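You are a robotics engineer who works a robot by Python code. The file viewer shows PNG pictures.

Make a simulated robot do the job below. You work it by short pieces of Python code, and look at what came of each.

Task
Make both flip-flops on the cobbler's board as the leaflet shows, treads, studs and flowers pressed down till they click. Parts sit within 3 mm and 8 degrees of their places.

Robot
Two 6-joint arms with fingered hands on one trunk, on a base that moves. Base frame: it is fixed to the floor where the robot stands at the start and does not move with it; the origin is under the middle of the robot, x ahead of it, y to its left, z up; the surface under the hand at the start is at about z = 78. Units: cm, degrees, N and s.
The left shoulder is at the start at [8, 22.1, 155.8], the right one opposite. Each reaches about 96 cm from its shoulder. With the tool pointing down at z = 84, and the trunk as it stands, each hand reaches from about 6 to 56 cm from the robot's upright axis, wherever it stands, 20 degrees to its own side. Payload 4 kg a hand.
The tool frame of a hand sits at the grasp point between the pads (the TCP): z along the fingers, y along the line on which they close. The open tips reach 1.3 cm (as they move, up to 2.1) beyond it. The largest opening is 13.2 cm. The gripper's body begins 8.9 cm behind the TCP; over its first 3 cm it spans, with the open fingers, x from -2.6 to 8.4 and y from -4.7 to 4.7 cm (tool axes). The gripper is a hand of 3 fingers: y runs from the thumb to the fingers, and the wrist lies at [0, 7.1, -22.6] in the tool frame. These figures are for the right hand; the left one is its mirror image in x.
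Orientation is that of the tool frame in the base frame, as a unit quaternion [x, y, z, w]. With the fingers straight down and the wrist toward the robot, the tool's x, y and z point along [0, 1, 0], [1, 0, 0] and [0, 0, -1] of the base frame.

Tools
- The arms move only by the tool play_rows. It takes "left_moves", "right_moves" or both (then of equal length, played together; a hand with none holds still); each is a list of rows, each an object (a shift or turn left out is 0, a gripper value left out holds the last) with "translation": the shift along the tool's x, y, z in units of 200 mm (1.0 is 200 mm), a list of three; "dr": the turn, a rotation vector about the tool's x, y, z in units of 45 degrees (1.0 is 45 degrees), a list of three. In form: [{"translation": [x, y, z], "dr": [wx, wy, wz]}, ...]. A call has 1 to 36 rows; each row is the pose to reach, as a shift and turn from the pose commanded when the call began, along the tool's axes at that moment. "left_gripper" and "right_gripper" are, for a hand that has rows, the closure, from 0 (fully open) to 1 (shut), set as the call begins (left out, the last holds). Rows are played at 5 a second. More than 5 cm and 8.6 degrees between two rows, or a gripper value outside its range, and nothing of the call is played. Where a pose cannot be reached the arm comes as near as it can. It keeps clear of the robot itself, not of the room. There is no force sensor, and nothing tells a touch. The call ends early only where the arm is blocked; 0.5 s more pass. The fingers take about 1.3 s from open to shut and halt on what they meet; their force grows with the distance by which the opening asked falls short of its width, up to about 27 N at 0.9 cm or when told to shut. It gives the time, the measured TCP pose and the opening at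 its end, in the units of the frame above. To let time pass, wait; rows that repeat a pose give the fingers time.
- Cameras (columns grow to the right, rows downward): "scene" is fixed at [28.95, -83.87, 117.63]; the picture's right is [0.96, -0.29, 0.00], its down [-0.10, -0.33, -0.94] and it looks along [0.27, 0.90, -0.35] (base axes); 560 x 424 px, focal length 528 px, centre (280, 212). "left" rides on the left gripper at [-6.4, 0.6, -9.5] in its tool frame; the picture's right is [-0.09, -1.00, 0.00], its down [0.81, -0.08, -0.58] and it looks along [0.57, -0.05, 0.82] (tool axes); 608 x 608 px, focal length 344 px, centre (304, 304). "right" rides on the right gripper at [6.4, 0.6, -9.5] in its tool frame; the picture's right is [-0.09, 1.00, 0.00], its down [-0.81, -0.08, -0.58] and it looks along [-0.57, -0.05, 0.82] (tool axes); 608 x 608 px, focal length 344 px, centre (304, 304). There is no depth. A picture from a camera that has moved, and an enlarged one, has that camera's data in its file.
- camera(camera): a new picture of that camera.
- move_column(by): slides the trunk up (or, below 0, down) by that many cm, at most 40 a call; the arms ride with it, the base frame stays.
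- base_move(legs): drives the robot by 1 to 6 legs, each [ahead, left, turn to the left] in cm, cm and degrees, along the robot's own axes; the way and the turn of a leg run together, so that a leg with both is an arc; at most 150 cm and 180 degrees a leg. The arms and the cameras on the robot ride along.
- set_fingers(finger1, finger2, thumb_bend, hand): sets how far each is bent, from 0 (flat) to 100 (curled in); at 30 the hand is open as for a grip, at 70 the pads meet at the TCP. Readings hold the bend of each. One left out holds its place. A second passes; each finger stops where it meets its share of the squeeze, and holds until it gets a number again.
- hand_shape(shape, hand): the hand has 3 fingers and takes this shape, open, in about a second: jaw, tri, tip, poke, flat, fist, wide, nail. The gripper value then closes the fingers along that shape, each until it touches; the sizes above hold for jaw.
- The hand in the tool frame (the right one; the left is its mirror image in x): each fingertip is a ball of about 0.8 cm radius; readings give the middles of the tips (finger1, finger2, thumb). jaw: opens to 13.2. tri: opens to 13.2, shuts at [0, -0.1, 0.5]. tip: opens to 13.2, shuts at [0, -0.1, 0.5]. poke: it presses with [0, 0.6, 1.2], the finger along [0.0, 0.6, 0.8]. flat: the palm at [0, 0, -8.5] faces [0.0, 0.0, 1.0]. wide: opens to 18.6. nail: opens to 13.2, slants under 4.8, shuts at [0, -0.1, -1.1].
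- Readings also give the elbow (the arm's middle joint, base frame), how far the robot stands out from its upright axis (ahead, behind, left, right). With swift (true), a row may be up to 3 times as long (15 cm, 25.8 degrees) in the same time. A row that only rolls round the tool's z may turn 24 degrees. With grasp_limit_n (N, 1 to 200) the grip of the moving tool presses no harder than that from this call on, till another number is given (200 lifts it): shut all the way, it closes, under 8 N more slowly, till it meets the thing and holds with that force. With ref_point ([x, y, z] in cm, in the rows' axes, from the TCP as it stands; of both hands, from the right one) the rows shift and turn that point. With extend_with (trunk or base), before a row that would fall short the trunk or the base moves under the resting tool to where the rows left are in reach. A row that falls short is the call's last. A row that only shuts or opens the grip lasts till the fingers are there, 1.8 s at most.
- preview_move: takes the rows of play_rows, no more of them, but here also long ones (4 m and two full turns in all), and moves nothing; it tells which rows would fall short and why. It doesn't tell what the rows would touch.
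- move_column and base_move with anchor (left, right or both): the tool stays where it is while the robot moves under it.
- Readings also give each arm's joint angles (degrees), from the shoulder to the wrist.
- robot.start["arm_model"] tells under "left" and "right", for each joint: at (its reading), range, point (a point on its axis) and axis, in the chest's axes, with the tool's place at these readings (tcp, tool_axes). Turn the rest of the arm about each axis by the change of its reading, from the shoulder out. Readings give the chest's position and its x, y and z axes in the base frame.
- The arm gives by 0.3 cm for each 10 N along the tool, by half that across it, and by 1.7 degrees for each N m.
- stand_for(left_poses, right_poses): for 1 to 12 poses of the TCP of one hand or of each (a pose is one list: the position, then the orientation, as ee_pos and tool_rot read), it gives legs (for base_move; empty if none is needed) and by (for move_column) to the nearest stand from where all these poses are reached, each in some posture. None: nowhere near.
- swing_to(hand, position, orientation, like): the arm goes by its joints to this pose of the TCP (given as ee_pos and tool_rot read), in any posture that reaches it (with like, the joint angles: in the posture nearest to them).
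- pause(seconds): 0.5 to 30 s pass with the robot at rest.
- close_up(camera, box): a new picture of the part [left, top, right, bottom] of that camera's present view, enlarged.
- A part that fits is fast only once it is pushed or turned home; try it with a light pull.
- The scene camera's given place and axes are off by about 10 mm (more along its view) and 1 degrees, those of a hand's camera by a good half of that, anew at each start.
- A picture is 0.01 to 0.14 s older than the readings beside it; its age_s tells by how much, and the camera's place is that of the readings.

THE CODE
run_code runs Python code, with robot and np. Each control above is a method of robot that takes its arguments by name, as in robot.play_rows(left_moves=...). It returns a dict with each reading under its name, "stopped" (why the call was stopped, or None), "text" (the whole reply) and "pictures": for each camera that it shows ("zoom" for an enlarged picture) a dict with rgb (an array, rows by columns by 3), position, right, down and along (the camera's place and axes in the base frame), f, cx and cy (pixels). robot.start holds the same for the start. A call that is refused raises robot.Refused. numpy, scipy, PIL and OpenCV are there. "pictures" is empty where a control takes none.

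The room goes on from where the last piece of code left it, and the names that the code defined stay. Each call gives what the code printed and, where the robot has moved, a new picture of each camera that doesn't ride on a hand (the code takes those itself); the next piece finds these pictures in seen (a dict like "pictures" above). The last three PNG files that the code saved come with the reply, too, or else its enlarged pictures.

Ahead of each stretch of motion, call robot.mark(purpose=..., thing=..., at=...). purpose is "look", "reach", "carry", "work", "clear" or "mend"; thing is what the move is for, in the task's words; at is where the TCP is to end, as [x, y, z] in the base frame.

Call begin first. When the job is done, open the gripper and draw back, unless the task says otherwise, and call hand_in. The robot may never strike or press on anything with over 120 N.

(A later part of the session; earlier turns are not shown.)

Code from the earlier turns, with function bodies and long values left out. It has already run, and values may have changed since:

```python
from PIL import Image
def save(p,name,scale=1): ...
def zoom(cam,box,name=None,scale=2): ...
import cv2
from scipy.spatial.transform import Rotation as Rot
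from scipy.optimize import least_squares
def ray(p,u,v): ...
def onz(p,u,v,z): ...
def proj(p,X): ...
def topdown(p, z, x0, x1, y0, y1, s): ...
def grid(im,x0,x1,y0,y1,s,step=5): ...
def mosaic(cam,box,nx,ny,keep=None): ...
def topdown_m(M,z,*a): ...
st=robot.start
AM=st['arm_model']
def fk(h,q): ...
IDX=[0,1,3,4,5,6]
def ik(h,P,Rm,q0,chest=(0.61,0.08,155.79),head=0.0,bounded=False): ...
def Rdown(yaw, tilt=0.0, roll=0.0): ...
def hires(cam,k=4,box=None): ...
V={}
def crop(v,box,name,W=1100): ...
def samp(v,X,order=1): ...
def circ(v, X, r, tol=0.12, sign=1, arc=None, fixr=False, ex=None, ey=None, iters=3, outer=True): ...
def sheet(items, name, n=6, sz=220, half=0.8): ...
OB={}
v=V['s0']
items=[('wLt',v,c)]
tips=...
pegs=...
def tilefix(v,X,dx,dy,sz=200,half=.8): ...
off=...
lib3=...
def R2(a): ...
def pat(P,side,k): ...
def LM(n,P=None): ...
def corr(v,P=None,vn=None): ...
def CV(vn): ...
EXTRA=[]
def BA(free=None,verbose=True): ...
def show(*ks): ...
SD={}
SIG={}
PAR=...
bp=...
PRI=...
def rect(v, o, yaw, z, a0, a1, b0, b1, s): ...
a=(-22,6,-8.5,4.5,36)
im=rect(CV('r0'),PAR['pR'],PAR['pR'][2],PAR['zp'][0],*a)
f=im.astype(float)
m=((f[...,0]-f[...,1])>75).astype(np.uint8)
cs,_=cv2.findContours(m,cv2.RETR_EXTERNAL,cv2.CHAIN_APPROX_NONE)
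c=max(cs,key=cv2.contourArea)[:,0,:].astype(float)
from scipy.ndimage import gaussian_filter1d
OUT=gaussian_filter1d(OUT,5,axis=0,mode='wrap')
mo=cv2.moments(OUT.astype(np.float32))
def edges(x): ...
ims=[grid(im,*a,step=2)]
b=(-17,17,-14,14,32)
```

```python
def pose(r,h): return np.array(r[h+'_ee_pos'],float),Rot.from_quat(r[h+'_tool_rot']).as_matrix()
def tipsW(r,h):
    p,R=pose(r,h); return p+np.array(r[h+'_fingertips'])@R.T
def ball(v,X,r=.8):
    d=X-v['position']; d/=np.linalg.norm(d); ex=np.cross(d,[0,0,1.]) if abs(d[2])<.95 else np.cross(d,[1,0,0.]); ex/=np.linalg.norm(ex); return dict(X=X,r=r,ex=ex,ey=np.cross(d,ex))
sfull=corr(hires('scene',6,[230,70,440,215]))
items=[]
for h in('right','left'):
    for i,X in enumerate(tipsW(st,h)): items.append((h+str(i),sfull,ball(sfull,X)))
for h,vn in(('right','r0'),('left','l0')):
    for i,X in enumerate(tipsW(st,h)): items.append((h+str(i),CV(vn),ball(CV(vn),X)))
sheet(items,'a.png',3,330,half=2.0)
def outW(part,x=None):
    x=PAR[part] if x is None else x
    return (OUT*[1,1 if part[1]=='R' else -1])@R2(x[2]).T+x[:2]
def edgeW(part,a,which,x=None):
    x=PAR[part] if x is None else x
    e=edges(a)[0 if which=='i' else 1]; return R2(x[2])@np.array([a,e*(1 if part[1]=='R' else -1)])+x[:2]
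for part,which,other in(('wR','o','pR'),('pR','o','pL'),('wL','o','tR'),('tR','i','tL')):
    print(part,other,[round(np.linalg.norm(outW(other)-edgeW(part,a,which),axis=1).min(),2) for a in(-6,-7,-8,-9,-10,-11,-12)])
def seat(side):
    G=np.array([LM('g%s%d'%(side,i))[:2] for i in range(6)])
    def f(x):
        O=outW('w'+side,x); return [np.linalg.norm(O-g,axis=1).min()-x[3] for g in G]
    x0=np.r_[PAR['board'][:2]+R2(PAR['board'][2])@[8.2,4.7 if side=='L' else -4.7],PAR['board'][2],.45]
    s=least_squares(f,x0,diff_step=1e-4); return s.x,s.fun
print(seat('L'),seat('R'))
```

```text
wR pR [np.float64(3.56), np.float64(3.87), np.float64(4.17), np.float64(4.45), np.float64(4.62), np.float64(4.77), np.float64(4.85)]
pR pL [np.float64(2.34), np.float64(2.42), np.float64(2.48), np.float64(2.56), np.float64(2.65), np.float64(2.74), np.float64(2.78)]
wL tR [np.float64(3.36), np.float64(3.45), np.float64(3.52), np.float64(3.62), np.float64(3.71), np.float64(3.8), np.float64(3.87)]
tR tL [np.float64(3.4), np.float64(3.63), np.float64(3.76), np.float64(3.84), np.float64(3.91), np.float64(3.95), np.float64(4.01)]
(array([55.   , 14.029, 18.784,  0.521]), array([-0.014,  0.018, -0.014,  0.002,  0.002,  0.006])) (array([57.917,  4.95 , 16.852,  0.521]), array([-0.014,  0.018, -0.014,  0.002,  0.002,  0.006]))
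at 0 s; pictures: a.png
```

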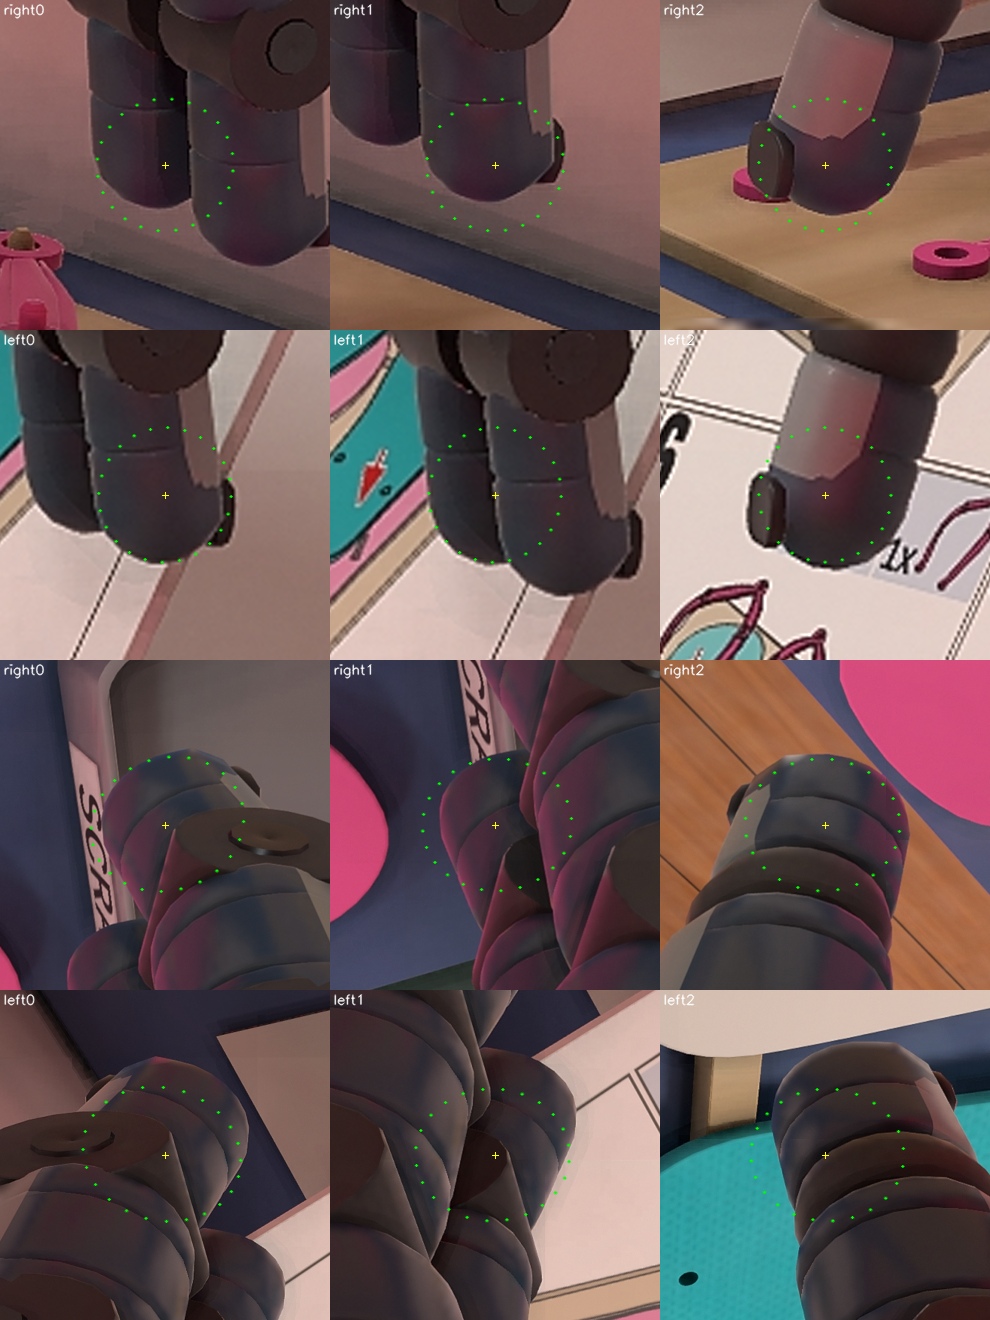

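```python
MOUNT={'right':(np.array([6.4,.6,-9.5]),np.array([[-.093,.9957,0],[-.815,-.076,-.575],[-.5722,-.0535,.8183]]).T),
       'left':(np.array([-6.4,.6,-9.5]),np.array([[-.093,-.9957,0],[.815,-.076,-.575],[.5722,-.0535,.8183]]).T)}
for h in MOUNT:
    U,_,Wt=np.linalg.svd(MOUNT[h][1]); MOUNT[h]=(MOUNT[h][0],U@Wt)
def toolpose(v,vn=None):
    R=np.c_[v['right'],v['down'],v['along']]; U,_,Wt=np.linalg.svd(R); R=U@Wt
    Rt=R@MOUNT[v['cam']][1].T; return v['position']-Rt@MOUNT[v['cam']][0],Rt
offs=[(-7,-23),(-8,-30),(11,-21),(-5,1),(-1,2),(11,3),(13,-8),(18,-5),(-1,1),(3,-30),(6,-39),(27,-40)]
nomtips={'right':np.array([[1.2,7.4,.5],[-1.2,7.4,.5],[0,-7.47,.42]]),'left':np.array([[-1.2,7.4,.5],[1.2,7.4,.5],[0,-7.47,.42]])}
k=0
for vn in('s0',None):
    for h in('right','left'):
        hv='r0' if h=='right' else 'l0'; p,R=toolpose(V[hv])
        for i in range(3):
            n='tip%s%d'%(h,i); PAR[n]=p+R@nomtips[h][i]; PRI[n]=(PAR[n].copy(),np.full(3,.08))
            _,vv,c=items[k]; uv=tilefix(vv,c['X'],*offs[k],sz=330,half=2.0); k+=1
            w=vn or hv; OB[w,n]=uv; d=(c['X']-vv['position'])@vv['along']; SIG[w,n]=0.07*vv['f']/vv['k']/d
BA(); show('m_scene','m_left','m_right','pat','zw','zp','zt','zg','hpin','wR','wL','board')
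TH=17.8
def margin(h,q):
    rg=np.array(AM[h]['range']); return min(min(q[i]-rg[i,0],rg[i,1]-q[i]) for i in IDX)
def chain(h,poses,chest,head=0.,q0=None):
    q=np.array(AM[h]['at']) if q0 is None else q0; p,R,_=fk(h,q); C=Rot.from_euler('z',head,degrees=True).as_matrix(); p=C@p+chest; R=C@R; out=[]
    for name,P,Rm in poses:
        rv=Rot.from_matrix(R.T@Rm).as_rotvec(); mm=99; ee=0
        for s in np.linspace(0,1,7)[1:]:
            q,e=ik(h,p+(np.array(P)-p)*s,R@Rot.from_rotvec(rv*s).as_matrix(),q,chest,head); mm=min(mm,margin(h,q)); ee=max(ee,e)
        p,R=np.array(P),Rm; out.append(q); print(' ',name,np.round(q[IDX]),'err %.1f margin %.0f'%(ee,mm))
    return out
for dz in(-8,-15):
    print('trunk',dz); ch=np.array([.61,.08,155.79+dz])
    chain('right',[('wR hi',(53,-13,90),Rdown(TH+90)),('wR',(53,-13,81.5),Rdown(TH+90)),('pL',(59.3,-34.8,81.3),Rdown(TH+90)),('sR',(50.2,.5,81),Rdown(TH+90)),('sL',(46.1,13.1,81),Rdown(TH+90)),('sL hi',(46.1,13.1,92),Rdown(TH+90))],ch)
    chain('left',[('wL hi',(40.5,25.7,90),Rdown(TH-90)),('wL',(40.5,25.7,81.5),Rdown(TH-90)),('tR',(37,36.6,81.5),Rdown(TH-90)),('sR',(50.2,.5,81),Rdown(TH-90)),('sL',(46.1,13.1,81),Rdown(TH-90)),('mid',(42,30,92),Rdown(TH)),('tL',(37.4,49.1,81.5),Rdown(TH+90))],ch)
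```

```text
cost 16.3 n 131
m_scene [-1.38   1.385  0.166  0.231  0.867 -0.349] +- [0.166 0.08  0.237 0.043 0.09  0.048]
m_left [-0.286  0.422 -0.321  0.216  0.638 -0.178] +- [0.1   0.098 0.104 0.144 0.163 0.156]
m_right [ 0.212  0.136 -0.745 -0.642  0.774  0.376] +- [0.103 0.097 0.094 0.15  0.173 0.146]
pat [12.641  0.602 -4.912] +- [0.036 0.02  0.024]
zw [80.017] +- [0.069]
zp [79.805] +- [0.068]
zt [80.086] +- [0.081]
zg [79.73] +- [0.064]
hpin [4.724 2.129] +- [0.023 0.018]
wR [60.725 -8.5   16.637] +- [0.046 0.06  0.149]
wL [49.32  27.298 18.812] +- [0.065 0.094 0.233]
board [48.484  7.349 17.686] +- [0.061 0.067 0.127]
trunk -8
  wR hi [-20.  11.  86. -40. -97. -93.] err 0.0 margin -4
  wR [-20.  13.  70. -40. -86. -83.] err 0.0 margin 19
  pL [   7.   20.   59.  -40.  -66. -102.] err 0.0 margin 32
  sR [-36.  21.  58. -37. -93. -69.] err 0.0 margin 22
  sL [-49.  35.  35. -33. -93. -53.] err 0.0 margin 21
  sL hi [ -49.   28.   66.  -36. -112.  -67.] err 0.0 margin 3
  wL hi [  -5.   -5.  105.  -40. -113.  -79.] err 0.0 margin -13
  wL [  -5.   -5.   91.  -37. -102.  -69.] err 0.0 margin 4
  tR [ 14.  -9.  95. -40. -89. -85.] err 0.0 margin 15
  sR [ -33.   27.   47.  -25. -106.  -40.] err 0.0 margin 6
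  sL [ -22.    9.   74.  -31. -108.  -54.] err 0.0 margin 6
  mid [  14.    6.   96.    4. -142.    6.] err 0.0 margin -27
  tL [  51.    9.   75.   34. -106.   60.] err 0.0 margin -23
trunk -15
  wR hi [ -20.   13.   96.  -42. -106. -101.] err 0.0 margin -9
  wR [-20.  11.  83. -40. -95. -91.] err 0.0 margin 11
  pL [   7.   18.   74.  -37.  -76. -111.] err 0.0 margin 23
  sR [ -36.   18.   74.  -39. -103.  -77.] err 0.0 margin 12
  sL [ -49.   28.   57.  -35. -106.  -62.] err 0.0 margin 9
  sL hi [ -49.   28.   76.  -40. -121.  -75.] err 0.0 margin -6
  wL hi [  -5.   -3.  115.  -44. -121.  -88.] err 0.0 margin -17
  wL [  -5.   -5.  103.  -39. -111.  -77.] err 0.0 margin -5
  tR [ 14. -10. 107. -40. -98. -92.] err 0.0 margin 6
  sR [ -33.   23.   65.  -28. -119.  -46.] err 0.0 margin -5
  sL [ -21.    8.   88.  -34. -118.  -61.] err 0.0 margin -5
  mid [  14.    8.  106.    6. -154.    8.] err 0.0 margin -39
  tL [  51.    8.   88.   36. -116.   67.] err 0.0 margin -34
at 0 s; pictures: none, as the robot has not moved
```

```python
for dz in(0,):
    print('trunk',dz); ch=np.array([.61,.08,155.79+dz])
    chain('right',[('wR hi',(53,-13,90),Rdown(TH+90)),('wR',(53,-13,81),Rdown(TH+90)),('pR',(56,-25,81),Rdown(TH+90)),('pL',(59.3,-34.8,81),Rdown(TH+90)),('sR',(50.2,.5,81),Rdown(TH+90)),('sR hi',(50.2,.5,88),Rdown(TH+90)),('sL hi',(46.1,13.1,88),Rdown(TH+90)),('sL',(46.1,13.1,81),Rdown(TH+90))],ch)
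    chain('left',[('wL hi',(40.5,25.7,90),Rdown(TH-90)),('wL',(40.5,25.7,81),Rdown(TH-90)),('tR',(37,36.6,81),Rdown(TH-90)),('sR hi',(50.2,.5,88),Rdown(TH-90)),('sR',(50.2,.5,81),Rdown(TH-90)),('sL',(46.1,13.1,81),Rdown(TH-90)),('sL hi',(46.1,13.1,88),Rdown(TH-90)),('mid',(42,35,90),Rdown(TH)),('tL hi',(37.4,49.1,88),Rdown(TH+90)),('tL',(37.4,49.1,81),Rdown(TH+90))],ch)
s0=CV('s0')
sm={'fp1':(1060,347,1.0),'fp2':(1066,304,1.0),'fy1':(1167,342,1.0),'fy2':(1147,282,1.0),'st1':(1152,384,1),'st2':(1120,323,1),'st3':(1245,336,1),'st4':(1184,308,1),'st5':(1096,291,1),'st6':(934,199,1),'tu1':(1293,305,2.7),'tu2':(1219,279,2.7),
'A_t':(1009,214,3),'A_r':(922,308,.3),'A_l':(863,282,.3),'B_t':(920,183,3),'B_r':(794,251,.3),'tray':(688,235,0),'tray2':(1132,440,0),'tbl':(18,160,-.5),'tbl2':(855,895,-.5)}
for n,(a,b,hh) in sm.items():
    X=onz(s0,a*2+400,b*2+750,78.3+hh); print(n,X,R2(-TH)@X[:2])
q=Rot.from_matrix(Rdown(TH+90)).as_quat().tolist()
print(robot.stand_for(right_poses=[[90,-11,81]+q,[50,0,82]+q,[44,17,82]+q])['text'])
```

```text
trunk 0
  wR hi [-20.  13.  71. -40. -87. -84.] err 0.0 margin -1
  wR [-20.  20.  44. -42. -72. -71.] err 0.0 margin 30
  pR [ -5.  21.  42. -45. -62. -81.] err 0.0 margin 40
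  pL [  7.  34.  19. -52. -48. -80.] err 0.0 margin 17
  sR [-36.  35.  17. -40. -72. -52.] err 0.0 margin 15
  sR hi [-36.  21.  55. -37. -91. -67.] err 0.0 margin 24
  sL hi [-49.  37.  29. -33. -89. -51.] err 0.0 margin 23
  sL [-49.  40.  12. -34. -73. -42.] err 2.8 margin 10
  wL hi [  -5.   -5.   91.  -37. -102.  -70.] err 0.0 margin -8
  wL [ -5.  -0.  71. -36. -89. -60.] err 0.0 margin 15
  tR [ 14.  -5.  76. -41. -78. -75.] err 0.0 margin 27
  sR hi [ -33.   28.   43.  -25. -104.  -38.] err 0.0 margin 10
  sR [-33.  39.  12. -24. -82. -29.] err 1.5 margin 10
  sL [-22.  15.  52. -30. -94. -45.] err 0.6 margin 10
  sL hi [ -22.    9.   72.  -31. -107.  -53.] err 0.0 margin 8
  mid [  20.    9.   76.   -2. -125.   -3.] err 0.0 margin -10
  tL hi [  51.   10.   72.   33. -103.   58.] err 0.0 margin -9
  tL [ 51.  15.  52.  32. -91.  50.] err 0.0 margin 13
fp1 [77.522 -8.734 79.3  ] [ 71.141 -32.015]
fp2 [81.614 -2.725 79.3  ] [ 76.874 -27.543]
fy1 [84.153 -9.833 79.3  ] [ 77.119 -35.087]
fy2 [88.93  -0.718 79.3  ] [ 84.453 -27.869]
st1 [ 79.709 -14.831  79.3  ] [ 71.36  -38.487]
st2 [83.13 -6.44 79.3 ] [ 77.181 -31.545]
st3 [ 89.303 -10.334  79.3  ] [ 81.869 -37.139]
st4 [88.491 -5.375 79.3  ] [ 82.611 -32.169]
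st5 [84.743 -1.24  79.3  ] [ 80.307 -27.086]
st6 [83.581 19.178 79.3  ] [85.443 -7.29 ]
tu1 [ 92.432 -10.376  81.   ] [ 84.835 -38.136]
tu2 [90.859 -5.321 81.   ] [ 84.883 -32.841]
A_t [84.068  9.096 81.3  ] [ 82.825 -17.039]
A_r [73.293  0.727 78.6  ] [ 70.007 -21.713]
A_l [71.618  6.044 78.6  ] [ 70.038 -16.138]
B_t [81.343 17.396 81.3  ] [82.767 -8.302]
B_r [69.518 12.976 78.6  ] [70.157 -8.897]
tray [63.714 19.028 78.3  ] [66.48 -1.36]
tray2 [ 75.828 -18.918  78.3  ] [ 66.414 -41.193]
tbl [16.107 53.576 77.8  ] [31.714 46.088]
tbl2 [ 47.622 -45.208  77.8  ] [ 31.523 -57.602]
legs: [[30.0, 7.5, 0.0], [0.0, 0.0, 30.0]]
by: 0.0
at 0 s; pictures: scene
```

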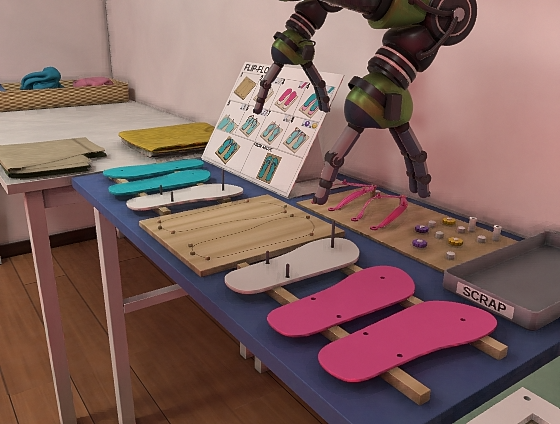

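```python
lib4='''
def PR(w): return np.array(w[:3],float),Rdown(*w[3:6])
def eul(R,near=0):
    R0=np.array([[0,1,0],[1,0,0],[0,0,-1.]])
    a=Rot.from_matrix(R0.T@R).as_euler('ZYX',degrees=True); yaw=-a[0]
    yaw+=360*np.round((near-yaw)/360); return np.array([yaw,a[1],a[2]])
def W(p,yaw,tilt=0.,roll=0.): return np.array([p[0],p[1],p[2],yaw,tilt,roll],float)
def up(w,dz): w=np.array(w,float); w[2]+=dz; return w
def path(w0,wps,acc=0.5,wmax=36.):
    # wps: (pose, cm/s); box filter in time rounds the corners and eases in and out
    T=[0];Q=[np.array(w0,float)]
    for w,v in wps:
        w=np.array(w,float); ang=np.degrees(Rot.from_matrix(Rdown(*Q[-1][3:]).T@Rdown(*w[3:])).magnitude())
        ang=max(ang,np.linalg.norm(w[3:]-Q[-1][3:]))
        T.append(T[-1]+max(np.linalg.norm(w[:3]-Q[-1][:3])/v,ang/wmax,0.02)); Q.append(w)
    T=np.array(T);Q=np.array(Q); tot=T[-1]+acc; n=max(1,int(np.ceil(tot/0.2-0.15))); out=[]
    for t in np.arange(1,n+1)/n*tot:
        ts=t-np.linspace(0,acc,21); out.append([np.interp(ts,T,Q[:,k]).mean() for k in range(6)])
    out=np.array(out); out[-1]=Q[-1]; return out
def rows(w0,ws):
    p0,R0=PR(w0); o=[]
    for w in ws:
        p,R=PR(w); o.append({'translation':(R0.T@(p-p0)/20).tolist(),'dr':(np.degrees(Rot.from_matrix(R0.T@R).as_rotvec())/45).tolist()})
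    return o
def meas(h,r=None):
    r=LAST if r is None else r
    p,R=pose(r,h); return np.r_[p,eul(R,CMD[h][3])]
def report(h):
    r=LAST; m=meas(h)
    print(h,'t',r['time'],'stop',r['stopped'],'meas',np.round(m,2),'-cmd',np.round(m-CMD[h],2),'open',r[h+'_opening'],'tips',r[h+'_fingertips'],'q',r[h+'_joint angles'],'chest z',r['chest position'][2])
def prev(h,wps,**k):
    ws=path(CMD[h],wps,**k); idx=np.unique(np.round(np.linspace(0,len(ws)-1,min(len(ws),36))).astype(int))
    r=robot.preview_move(**{h+'_moves':rows(CMD[h],ws[idx])}); print(len(ws),'rows;',r['text'].split(chr(10))[0] if 'every row' in r['text'] else r['text']); return 'every row' in r['text']
def play(paths,grip={},force=None,quiet=False):
    global LAST
    n=max(len(p) for p in paths.values())
    paths={h:np.vstack([p]+[p[-1:]]*(n-len(p))) for h,p in paths.items()}
    parts=int(np.ceil(n/36)); cuts=np.linspace(0,n,parts+1).round().astype(int)
    for a,b in zip(cuts[:-1],cuts[1:]):
        kw={h+'_moves':rows(CMD[h],p[a:b]) for h,p in paths.items()}
        if a==0:
            kw.update({h+'_gripper':float(g) for h,g in grip.items() if g is not None})
            if force is not None: kw['grasp_limit_n']=force
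        LAST=robot.play_rows(**kw)
        for h,p in paths.items(): CMD[h]=p[b-1].copy()
        LOG.append({k:v for k,v in LAST.items() if k!='pictures'}|{'cmd':{h:CMD[h].copy() for h in CMD}})
        if LAST['stopped']:
            print(LAST['text']); raise RuntimeError('stopped: '+str(LAST['stopped']))
    if not quiet:
        for h in paths: report(h)
    return LAST
def go(h,wps,grip=None,force=None,quiet=False,**k):
    return play({h:path(CMD[h],wps,**k)},{h:grip},force,quiet)
def grip(h,g,force=None,n=1):
    return play({h:np.array([CMD[h]]*n)},{h:g},force)
def mark(purpose,thing,w): robot.mark(purpose=purpose,thing=thing,at=[round(float(x),1) for x in w[:3]])
def shot(h,vn,box=None,k=4):
    v=hires(h,k,box); v['read']=meas(h); v['cmd']=CMD[h].copy(); v['tips']=np.array(LAST[h+'_fingertips']); V[vn]=v
    p,R=toolpose(v); print(vn,'cam-derived pose - cmd',np.round(np.r_[p,eul(R,CMD[h][3])]-CMD[h],2))
    return v
'''
exec(lib4)
LOG=[]; LAST=st
CMD={h:W(toolpose(V[h[0]+'0'])[0],0) for h in('left','right')}
print(CMD)
for h in CMD: p,R=toolpose(V[h[0]+'0']); print(eul(R))
# outline rescaled with the hole pattern
OUT0=OUT.copy(); 
def rescale():
    global OUT
    OUT=OUT0*PAR['pat'][0]/12.449
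rescale()
AG=-9.3
def graspxy(part,h,x=None,a=AG):
    x=PAR[part] if x is None else x; s=1 if part[1]=='R' else -1
    fingers_inner=(h=='right')==(part[1]=='R')
    bi=(edges(a+1.2)[0]+edges(a-1.2)[0])/2 if fingers_inner else edges(a)[0]; bo=edges(a)[1]
    return R2(x[2])@np.array([a,s*(bi+bo)/2])+x[:2], x[2]+(90 if h=='right' else -90), bi-bo
g,yaw,wd=graspxy('wR','right'); print(g,yaw,wd)
hov=W([*g,87.5],yaw)
mid=W([58.5,-19,91.5],45)
prev('right',[(mid,15),(hov,15)])
```

```text
{'left': array([63.987, 23.85 , 98.41 ,  0.   ,  0.   ,  0.   ]), 'right': array([ 60.171, -22.088,  94.311,   0.   ,   0.   ,   0.   ])}
[-0.076 -0.006  0.068]
[-0.09   0.004  0.115]
[ 52.397 -13.113] 106.6372244788569 7.9160110815267855
18 rows; every row is in reach
at 0 s; pictures: scene
```

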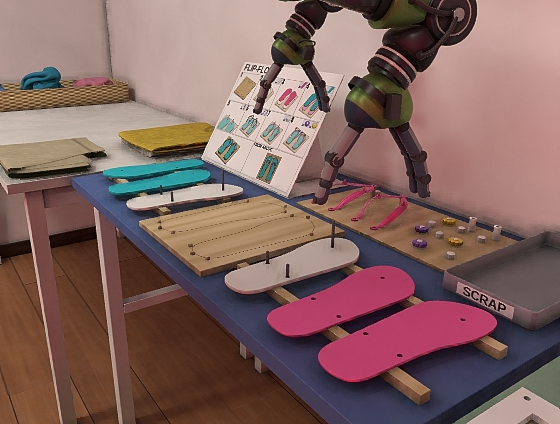

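```python
mark('reach','right white sole',W([*g,81.2],yaw))
go('right',[(mid,15),(hov,15)],grip=0.25)
v=shot('right','r1')
crop(v,[0,0,2432,2432],'a.png',1216)
```

```text
right t 4.3 stop None meas [ 52.22 -13.09  87.47 106.55   0.23  -0.03] -cmd [-0.18  0.02 -0.03 -0.09  0.23 -0.03] open 10.01 tips [[1.23, 5.67, 0.61], [-1.17, 5.68, 0.66], [0.05, -5.78, 0.33]] q [-20.7, 12.5, 0.0, 67.3, -40.1, -84.8, -80.3] chest z 155.76
r1 cam-derived pose - cmd [-0.08  0.15  0.04 -0.04  0.19  0.04]
at 4 s; pictures: scene, a.png
```

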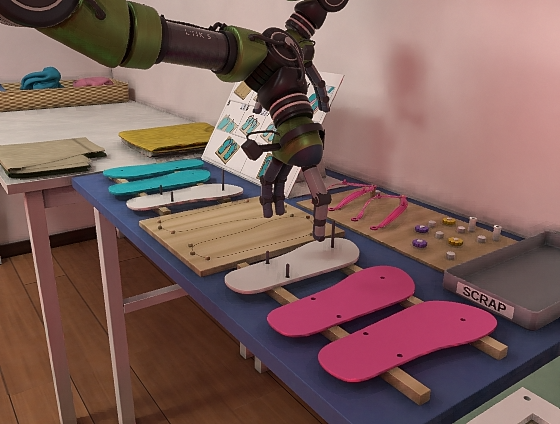

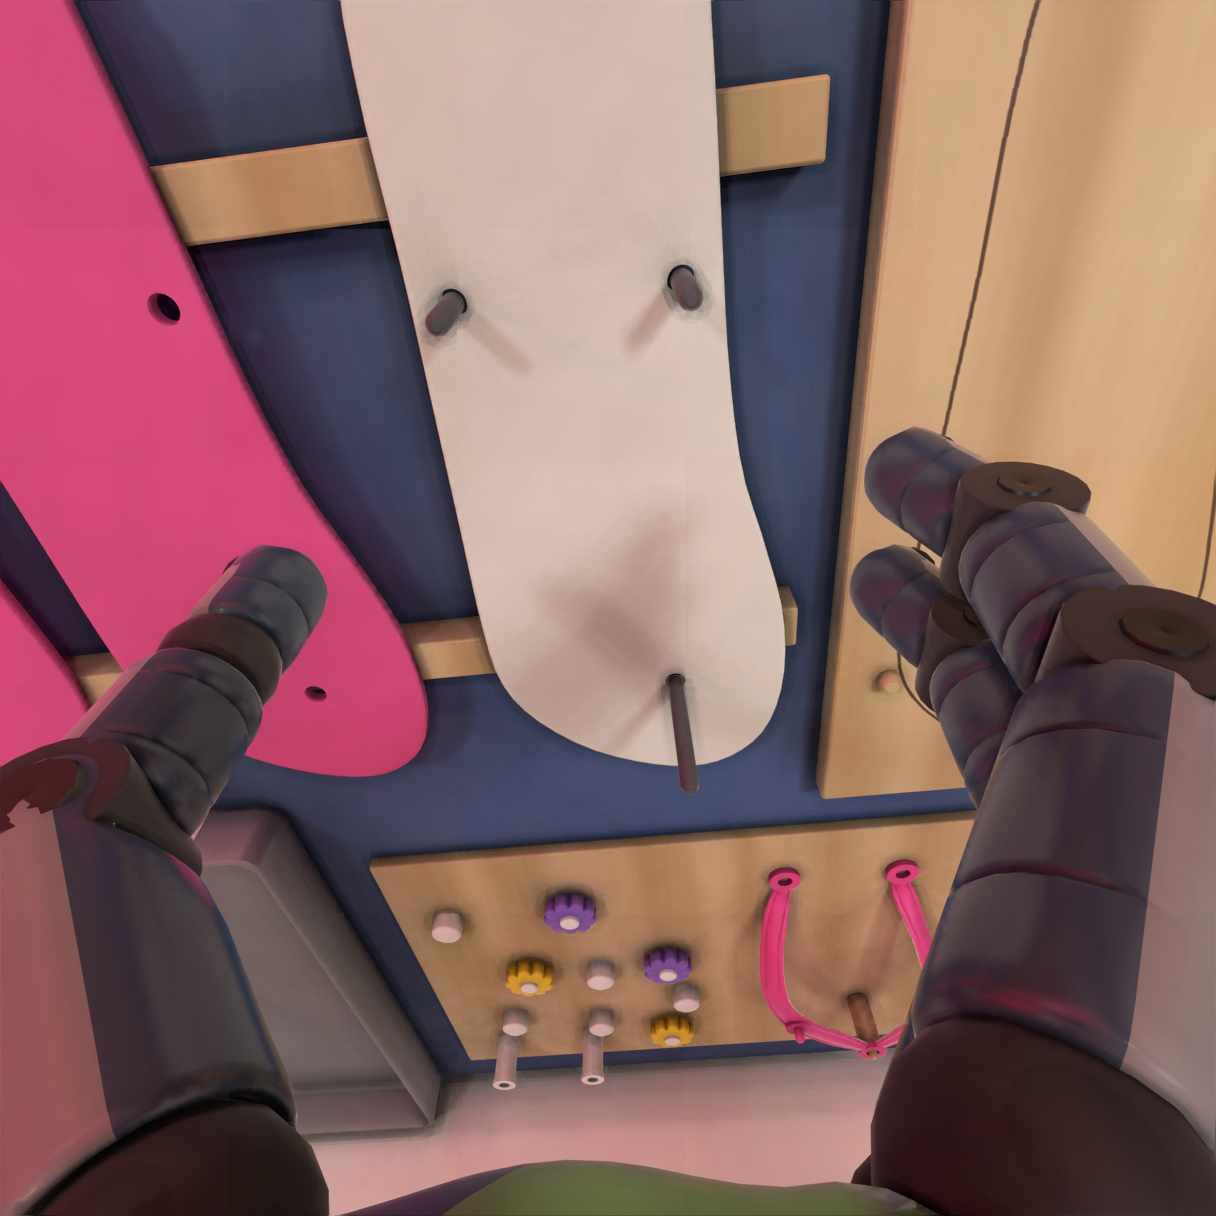

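```python
lib5='''
RAD={'pR':.35,'pL':.315,'tR':.32,'tL':.32,'wR':.35,'wL':.35}
def det1(v,n,X,tol=None):
    part=n.split('_')[0]; key=part[0].lower()+part[1:2]
    if n[0]=='g': return circ(v,X,.24,tol=tol or .1,sign=-1,outer=False)
    if n[-1]=='^': return circ(v,X,.11,tol=tol or .06,sign=-1,outer=False)
    if key[0]=='w': return circ(v,X,.35,tol=tol or .15,arc=100,fixr=True)
    return circ(v,X,RAD[key],tol=tol or .14)
def detect(vn,names,px={},name='a.png',add=True):
    v=CV(vn); items=[]
    for n in names:
        X=LM(n)
        if n in px: X=onz(v,px[n][0]*2,px[n][1]*2,X[2])
        uv=proj(v,X)
        if min(uv)<15 or uv[0]>v['rgb'].shape[1]-15 or uv[1]>v['rgb'].shape[0]-15: print('out',n); continue
        c=det1(v,n,X); items.append((n,v,c))
        if add: OB[vn,n]=c['uv']
        print(n,'d',np.round(c['X']-LM(n),2)[:2],'r %.3f q %.3f'%(c['r'],c['q']))
    sheet(items,name,7,200); return items
def drop(vn,*ns):
    for n in ns: OB.pop((vn,n),None)
'''
exec(lib5)
it=detect('r1',['wR_t','wR_i','wR_o','wR_t^','wR_i^','wR_o^','pR_t','pR_i','gR0'],px={'wR_t':(676,681),'wR_i':(681,279),'wR_o':(453,301),'wR_t^':(690,789),'wR_i^':(691,298),'wR_o^':(435,324),'pR_t':(315,693),'pR_i':(164,308),'gR0':(890,684)})
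zoom('scene',[245,160,345,245],'b.png',2)
```

```text
wR_t d [-0.06  0.07] r 0.350 q 0.004
wR_i d [-0.02  0.08] r 0.350 q 0.004
wR_o d [-0.02  0.08] r 0.350 q 0.003
wR_t^ d [-0.16  0.03] r 0.135 q 0.013
wR_i^ d [-0.03  0.07] r 0.115 q 0.002
wR_o^ d [-0.03  0.08] r 0.115 q 0.002
pR_t d [-0.09  0.12] r 0.365 q 0.003
pR_i d [-0.03  0.1 ] r 0.369 q 0.002
gR0 d [-0.29 -0.2 ] r 0.274 q 0.017
at 4 s; pictures: a.png, b.png
```

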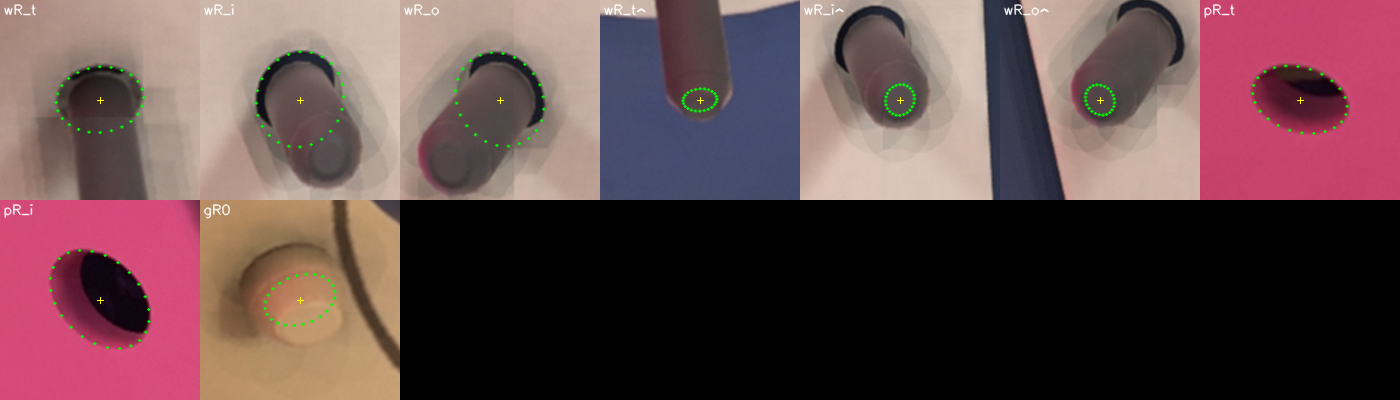

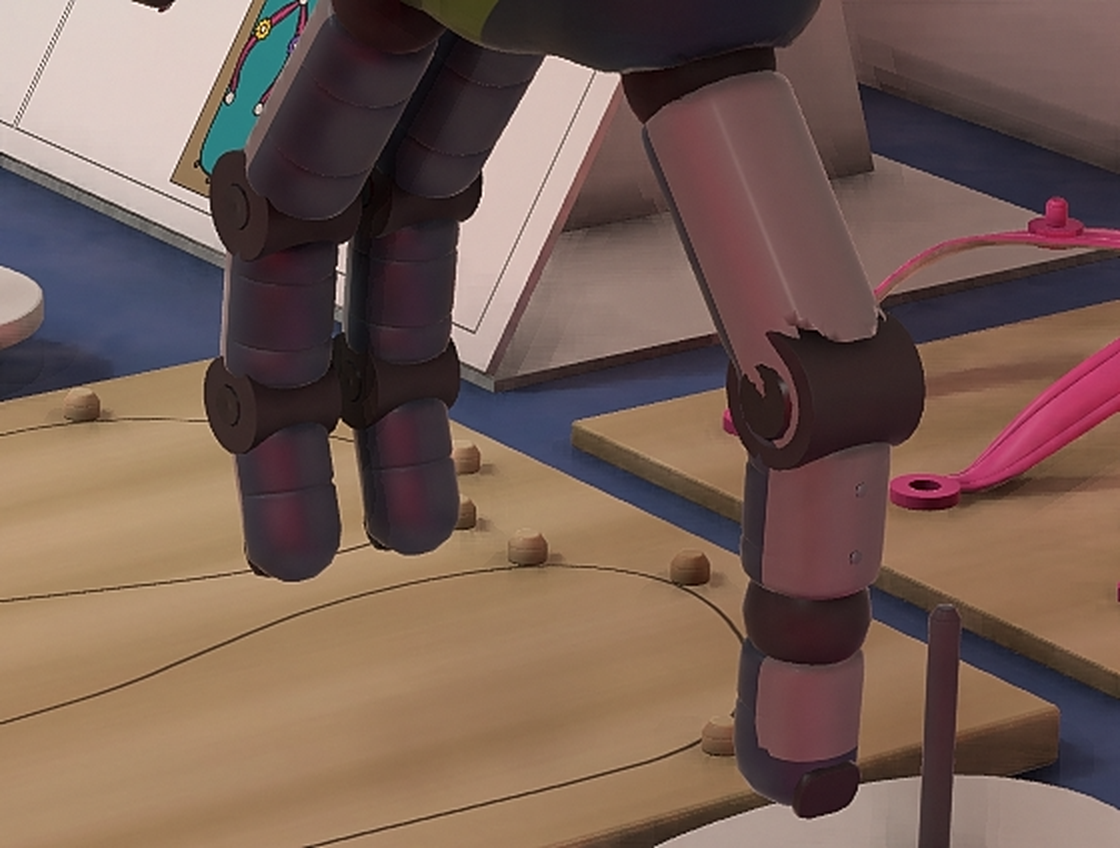

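```python
def fix(vn,items,offs,sig=None):
    for n,v,c in items:
        if n in offs:
            OB[vn,n]=tilefix(v,c['X'],*offs[n]); SIG[vn,n]=sig or 0.25
fix('r1',it,{'gR0':(10,20),'wR_t^':(0,10)})
BA(); rescale(); show('m_scene','m_right','pat','zw','zp','zg','hpin','wR','board','e_r1','e_r0')
g,yaw,wd=graspxy('wR','right'); print(g,yaw,wd)
gw=W([*g,PAR['zw'][0]-0.15+0.48],yaw,0,-1.8)
print(gw); prev('right',[(up(gw,2),9),(gw,4)])
```

```text
cost 20.4 n 149
m_scene [-1.442  1.373  0.082  0.219  0.893 -0.338] +- [0.142 0.07  0.196 0.034 0.081 0.044]
m_right [ 0.199  0.117 -0.775 -0.706  0.701  0.39 ] +- [0.069 0.067 0.069 0.096 0.122 0.109]
pat [12.656  0.607 -4.916] +- [0.03  0.012 0.017]
zw [80.006] +- [0.063]
zp [79.786] +- [0.062]
zg [79.721] +- [0.061]
hpin [4.736 2.114] +- [0.018 0.014]
wR [60.722 -8.483 16.604] +- [0.039 0.046 0.1  ]
board [48.458  7.345 17.584] +- [0.052 0.059 0.105]
e_r1 [-0.002 -0.018  0.017 -0.014 -0.026 -0.033] +- [0.067 0.067 0.058 0.097 0.097 0.086]
e_r0 [ 0.025 -0.006 -0.006 -0.034 -0.072  0.039] +- [0.067 0.068 0.058 0.097 0.098 0.087]
[ 52.392 -13.094] 106.60410366318757 7.925553089942434
[ 52.392 -13.094  80.336 106.604   0.     -1.8  ]
8 rows; every row is in reach
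at 4 s; pictures: scene
```

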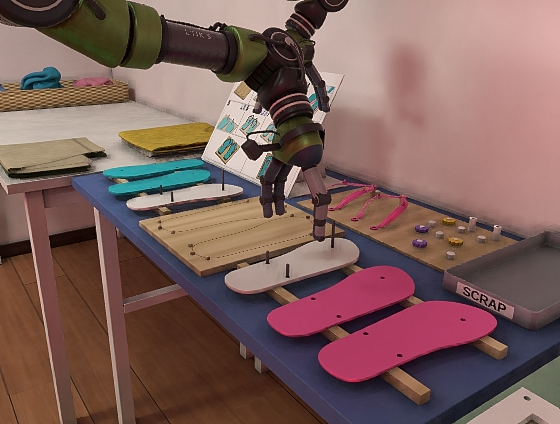

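```python
def toolBA(vn):
    p,R=toolpose(V[vn]); e=PAR.get('e_'+vn,np.zeros(6)); Re=Rot.from_rotvec(np.radians(e[3:])).as_matrix()
    c=V[vn]['position']; return c+e[:3]+Re@(p-c),Re@R
def bias(vn):
    p,R=toolBA(vn); return np.r_[p,eul(R,V[vn]['cmd'][3])]-V[vn]['cmd']
b=bias('r1'); print(b)
gc=gw-b
go('right',[(up(gc,2),9),(gc,4)],grip=0.30)
v=shot('right','r2',[0,0,608,456])
crop(v,[0,0,2432,1824],'a.png',1216)
zoom('scene',[245,215,345,290],'b.png',2)
```

```text
[-0.078  0.126  0.059 -0.075  0.17   0.06 ]
right t 7.0 stop None meas [ 52.18 -13.09  80.4  106.68   0.09  -1.75] -cmd [-0.29  0.13  0.12  0.    0.26  0.11] open 9.25 tips [[1.2, 5.41, 0.47], [-1.21, 5.42, 0.51], [0.01, -5.62, 0.41]] q [-19.7, 18.2, 0.0, 46.5, -40.7, -72.2, -71.3] chest z 155.76
r2 cam-derived pose - cmd [-0.25  0.08  0.17 -0.08  0.3   0.29]
at 7 s; pictures: scene, a.png, b.png
```

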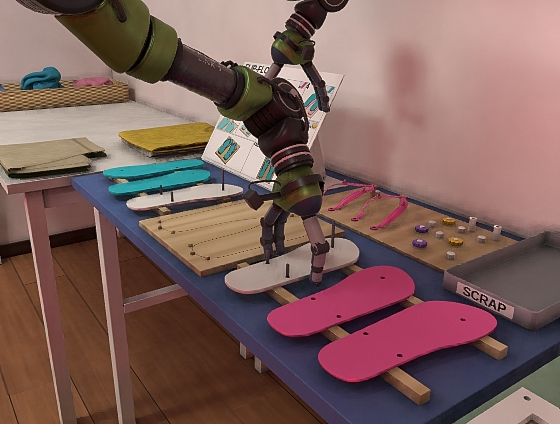

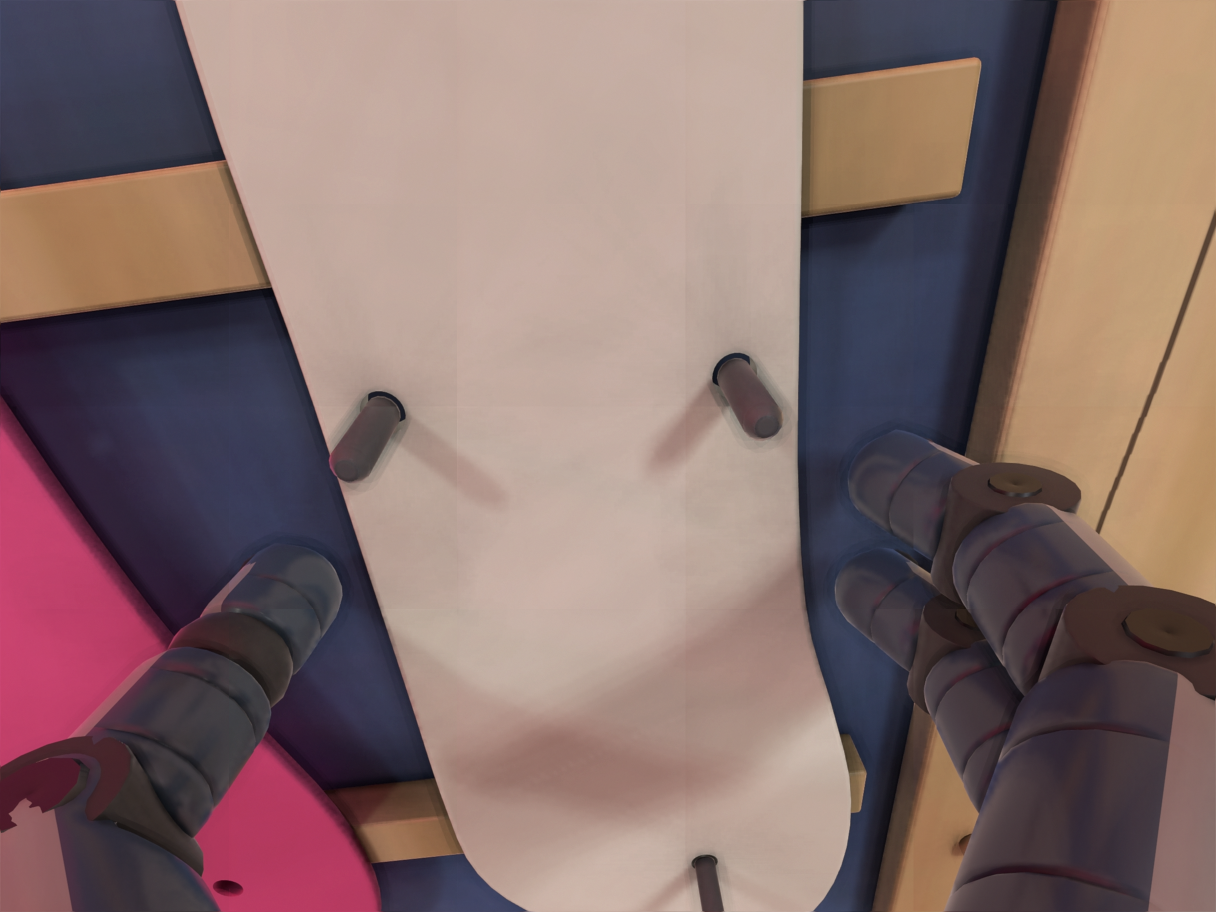

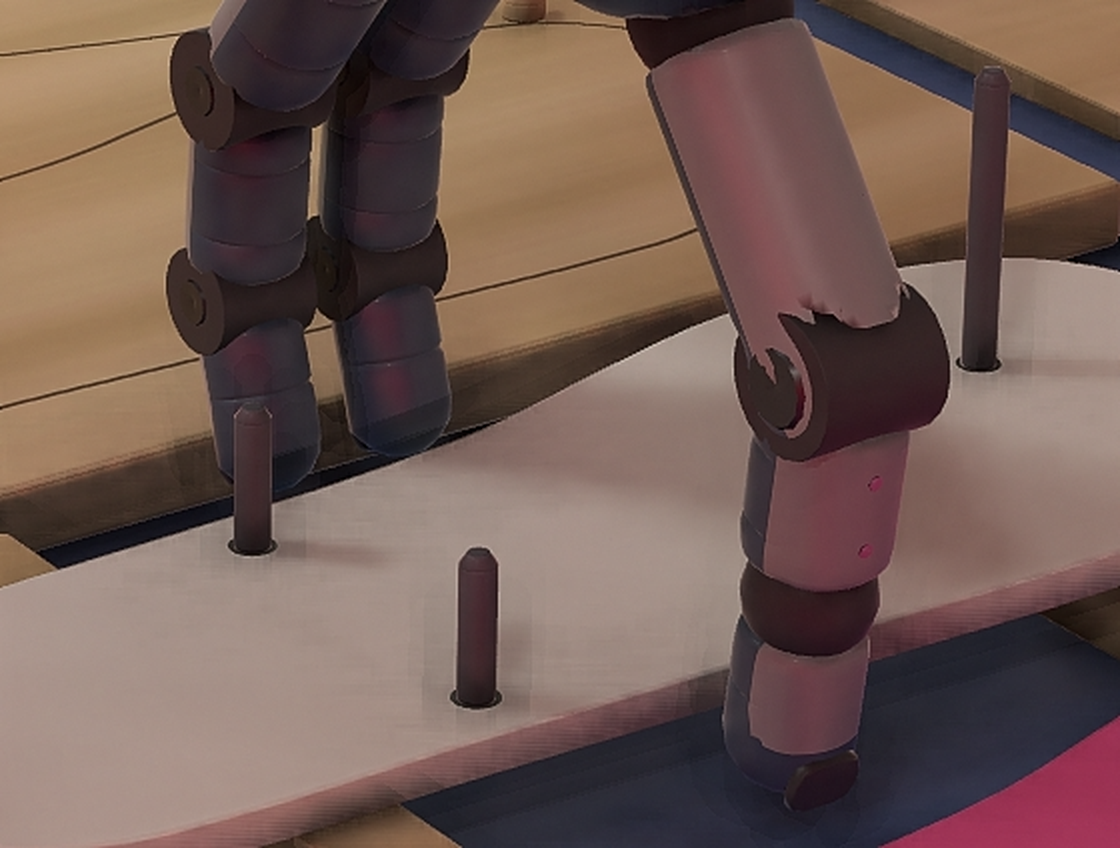

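```python
it=detect('r2',['wR_t','wR_i','wR_o','wR_i^','wR_o^','pR_t'],name='b.png')
BA(); rescale(); show('m_right','pat','zw','e_r2'); print(bias('r2'))
def scene6(box): return corr(hires('scene',6,box))
sv=scene6([250,222,340,290])
p,R=toolBA('r2'); T=p+np.array(LAST['right_fingertips'])@R.T; print(T)
sheet([('f%d'%i,sv,ball(sv,T[i])) for i in range(3)]+[('f%d'%i,CV('r2'),ball(CV('r2'),T[i])) for i in range(3)],'a.png',3,400,half=1.6)
```

```text
wR_t d [-0.09 -0.02] r 0.350 q 0.004
wR_i d [-0.05 -0.01] r 0.350 q 0.001
wR_o d [-0.04 -0.01] r 0.350 q 0.000
wR_i^ d [-0.05 -0.  ] r 0.119 q 0.005
wR_o^ d [-0.04 -0.01] r 0.116 q 0.003
pR_t d [-0.06  0.01] r 0.370 q 0.003
cost 22.4 n 161
m_right [ 0.18   0.129 -0.77  -0.723  0.743  0.429] +- [0.06  0.06  0.061 0.079 0.103 0.097]
pat [12.655  0.607 -4.918] +- [0.029 0.009 0.014]
zw [80.004] +- [0.061]
e_r2 [ 0.018 -0.002 -0.001  0.064 -0.049 -0.04 ] +- [0.052 0.052 0.049 0.08  0.077 0.071]
[-0.224  0.08   0.172 -0.123  0.235  0.243]
[[ 49.551  -8.285  80.133]
 [ 51.858  -7.588  80.091]
 [ 53.834 -18.516  79.881]]
at 7 s; pictures: b.png, a.png
```

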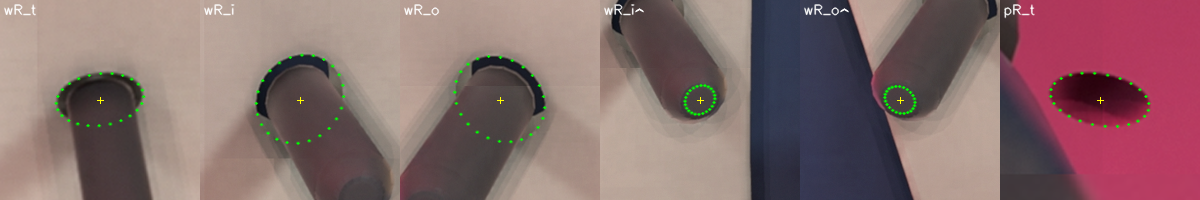

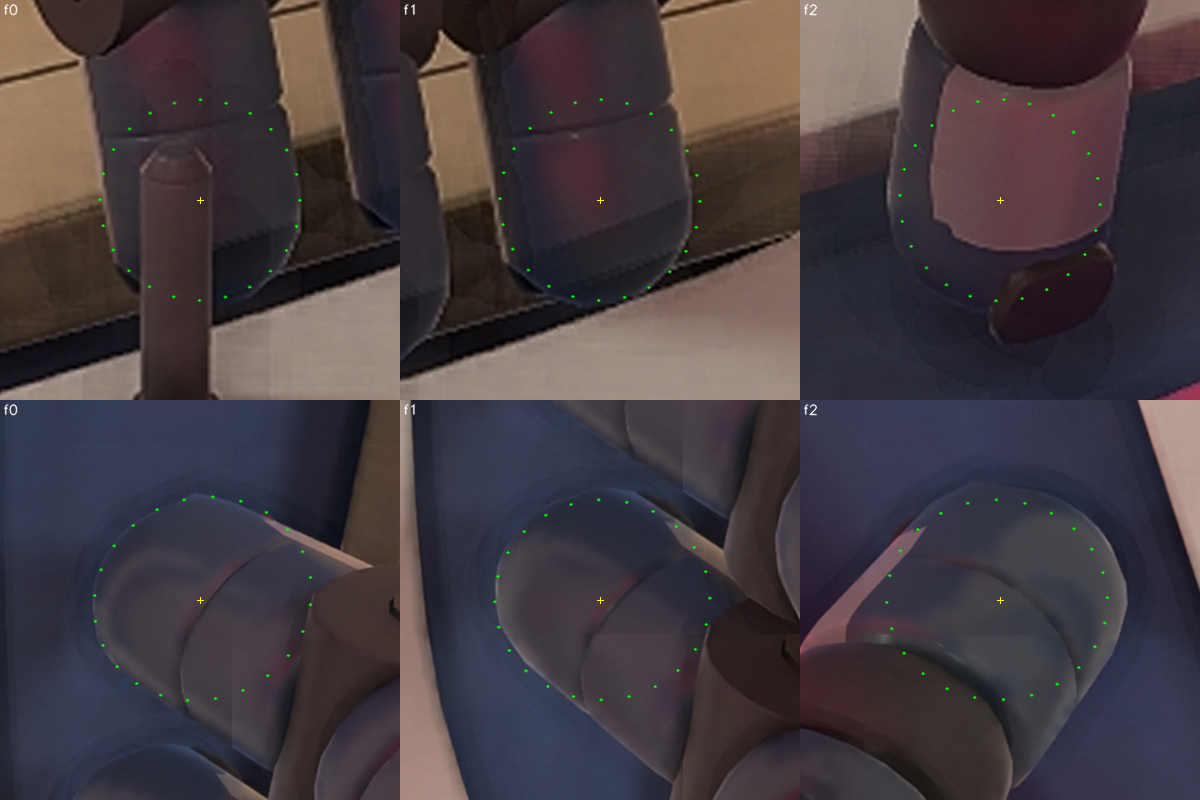

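```python
gc=CMD['right'].copy(); gc[5]=-0.3; gc[2]-=0.17
play({'right':np.array([gc])},quiet=True)
grip('right',1.0,force=12)
v=shot('right','r3',[0,100,608,456])
crop(v,[0,0,2432,1824],'a.png',1216)
zoom('scene',[245,215,345,290],'b.png',2)
```

```text
right t 9.0 stop None meas [ 52.21 -13.2   80.19 106.44  -0.16  -0.32] -cmd [-0.26  0.02  0.08 -0.24  0.01 -0.02] open 7.4 tips [[1.22, 4.38, 0.52], [-1.22, 4.63, 0.48], [0.03, -4.61, 0.44]] q [-20.3, 18.5, 0.0, 45.4, -42.1, -72.2, -69.7] chest z 155.76
r3 cam-derived pose - cmd [-0.25  0.    0.02 -0.07 -0.   -0.01]
at 9 s; pictures: scene, a.png, b.png
```

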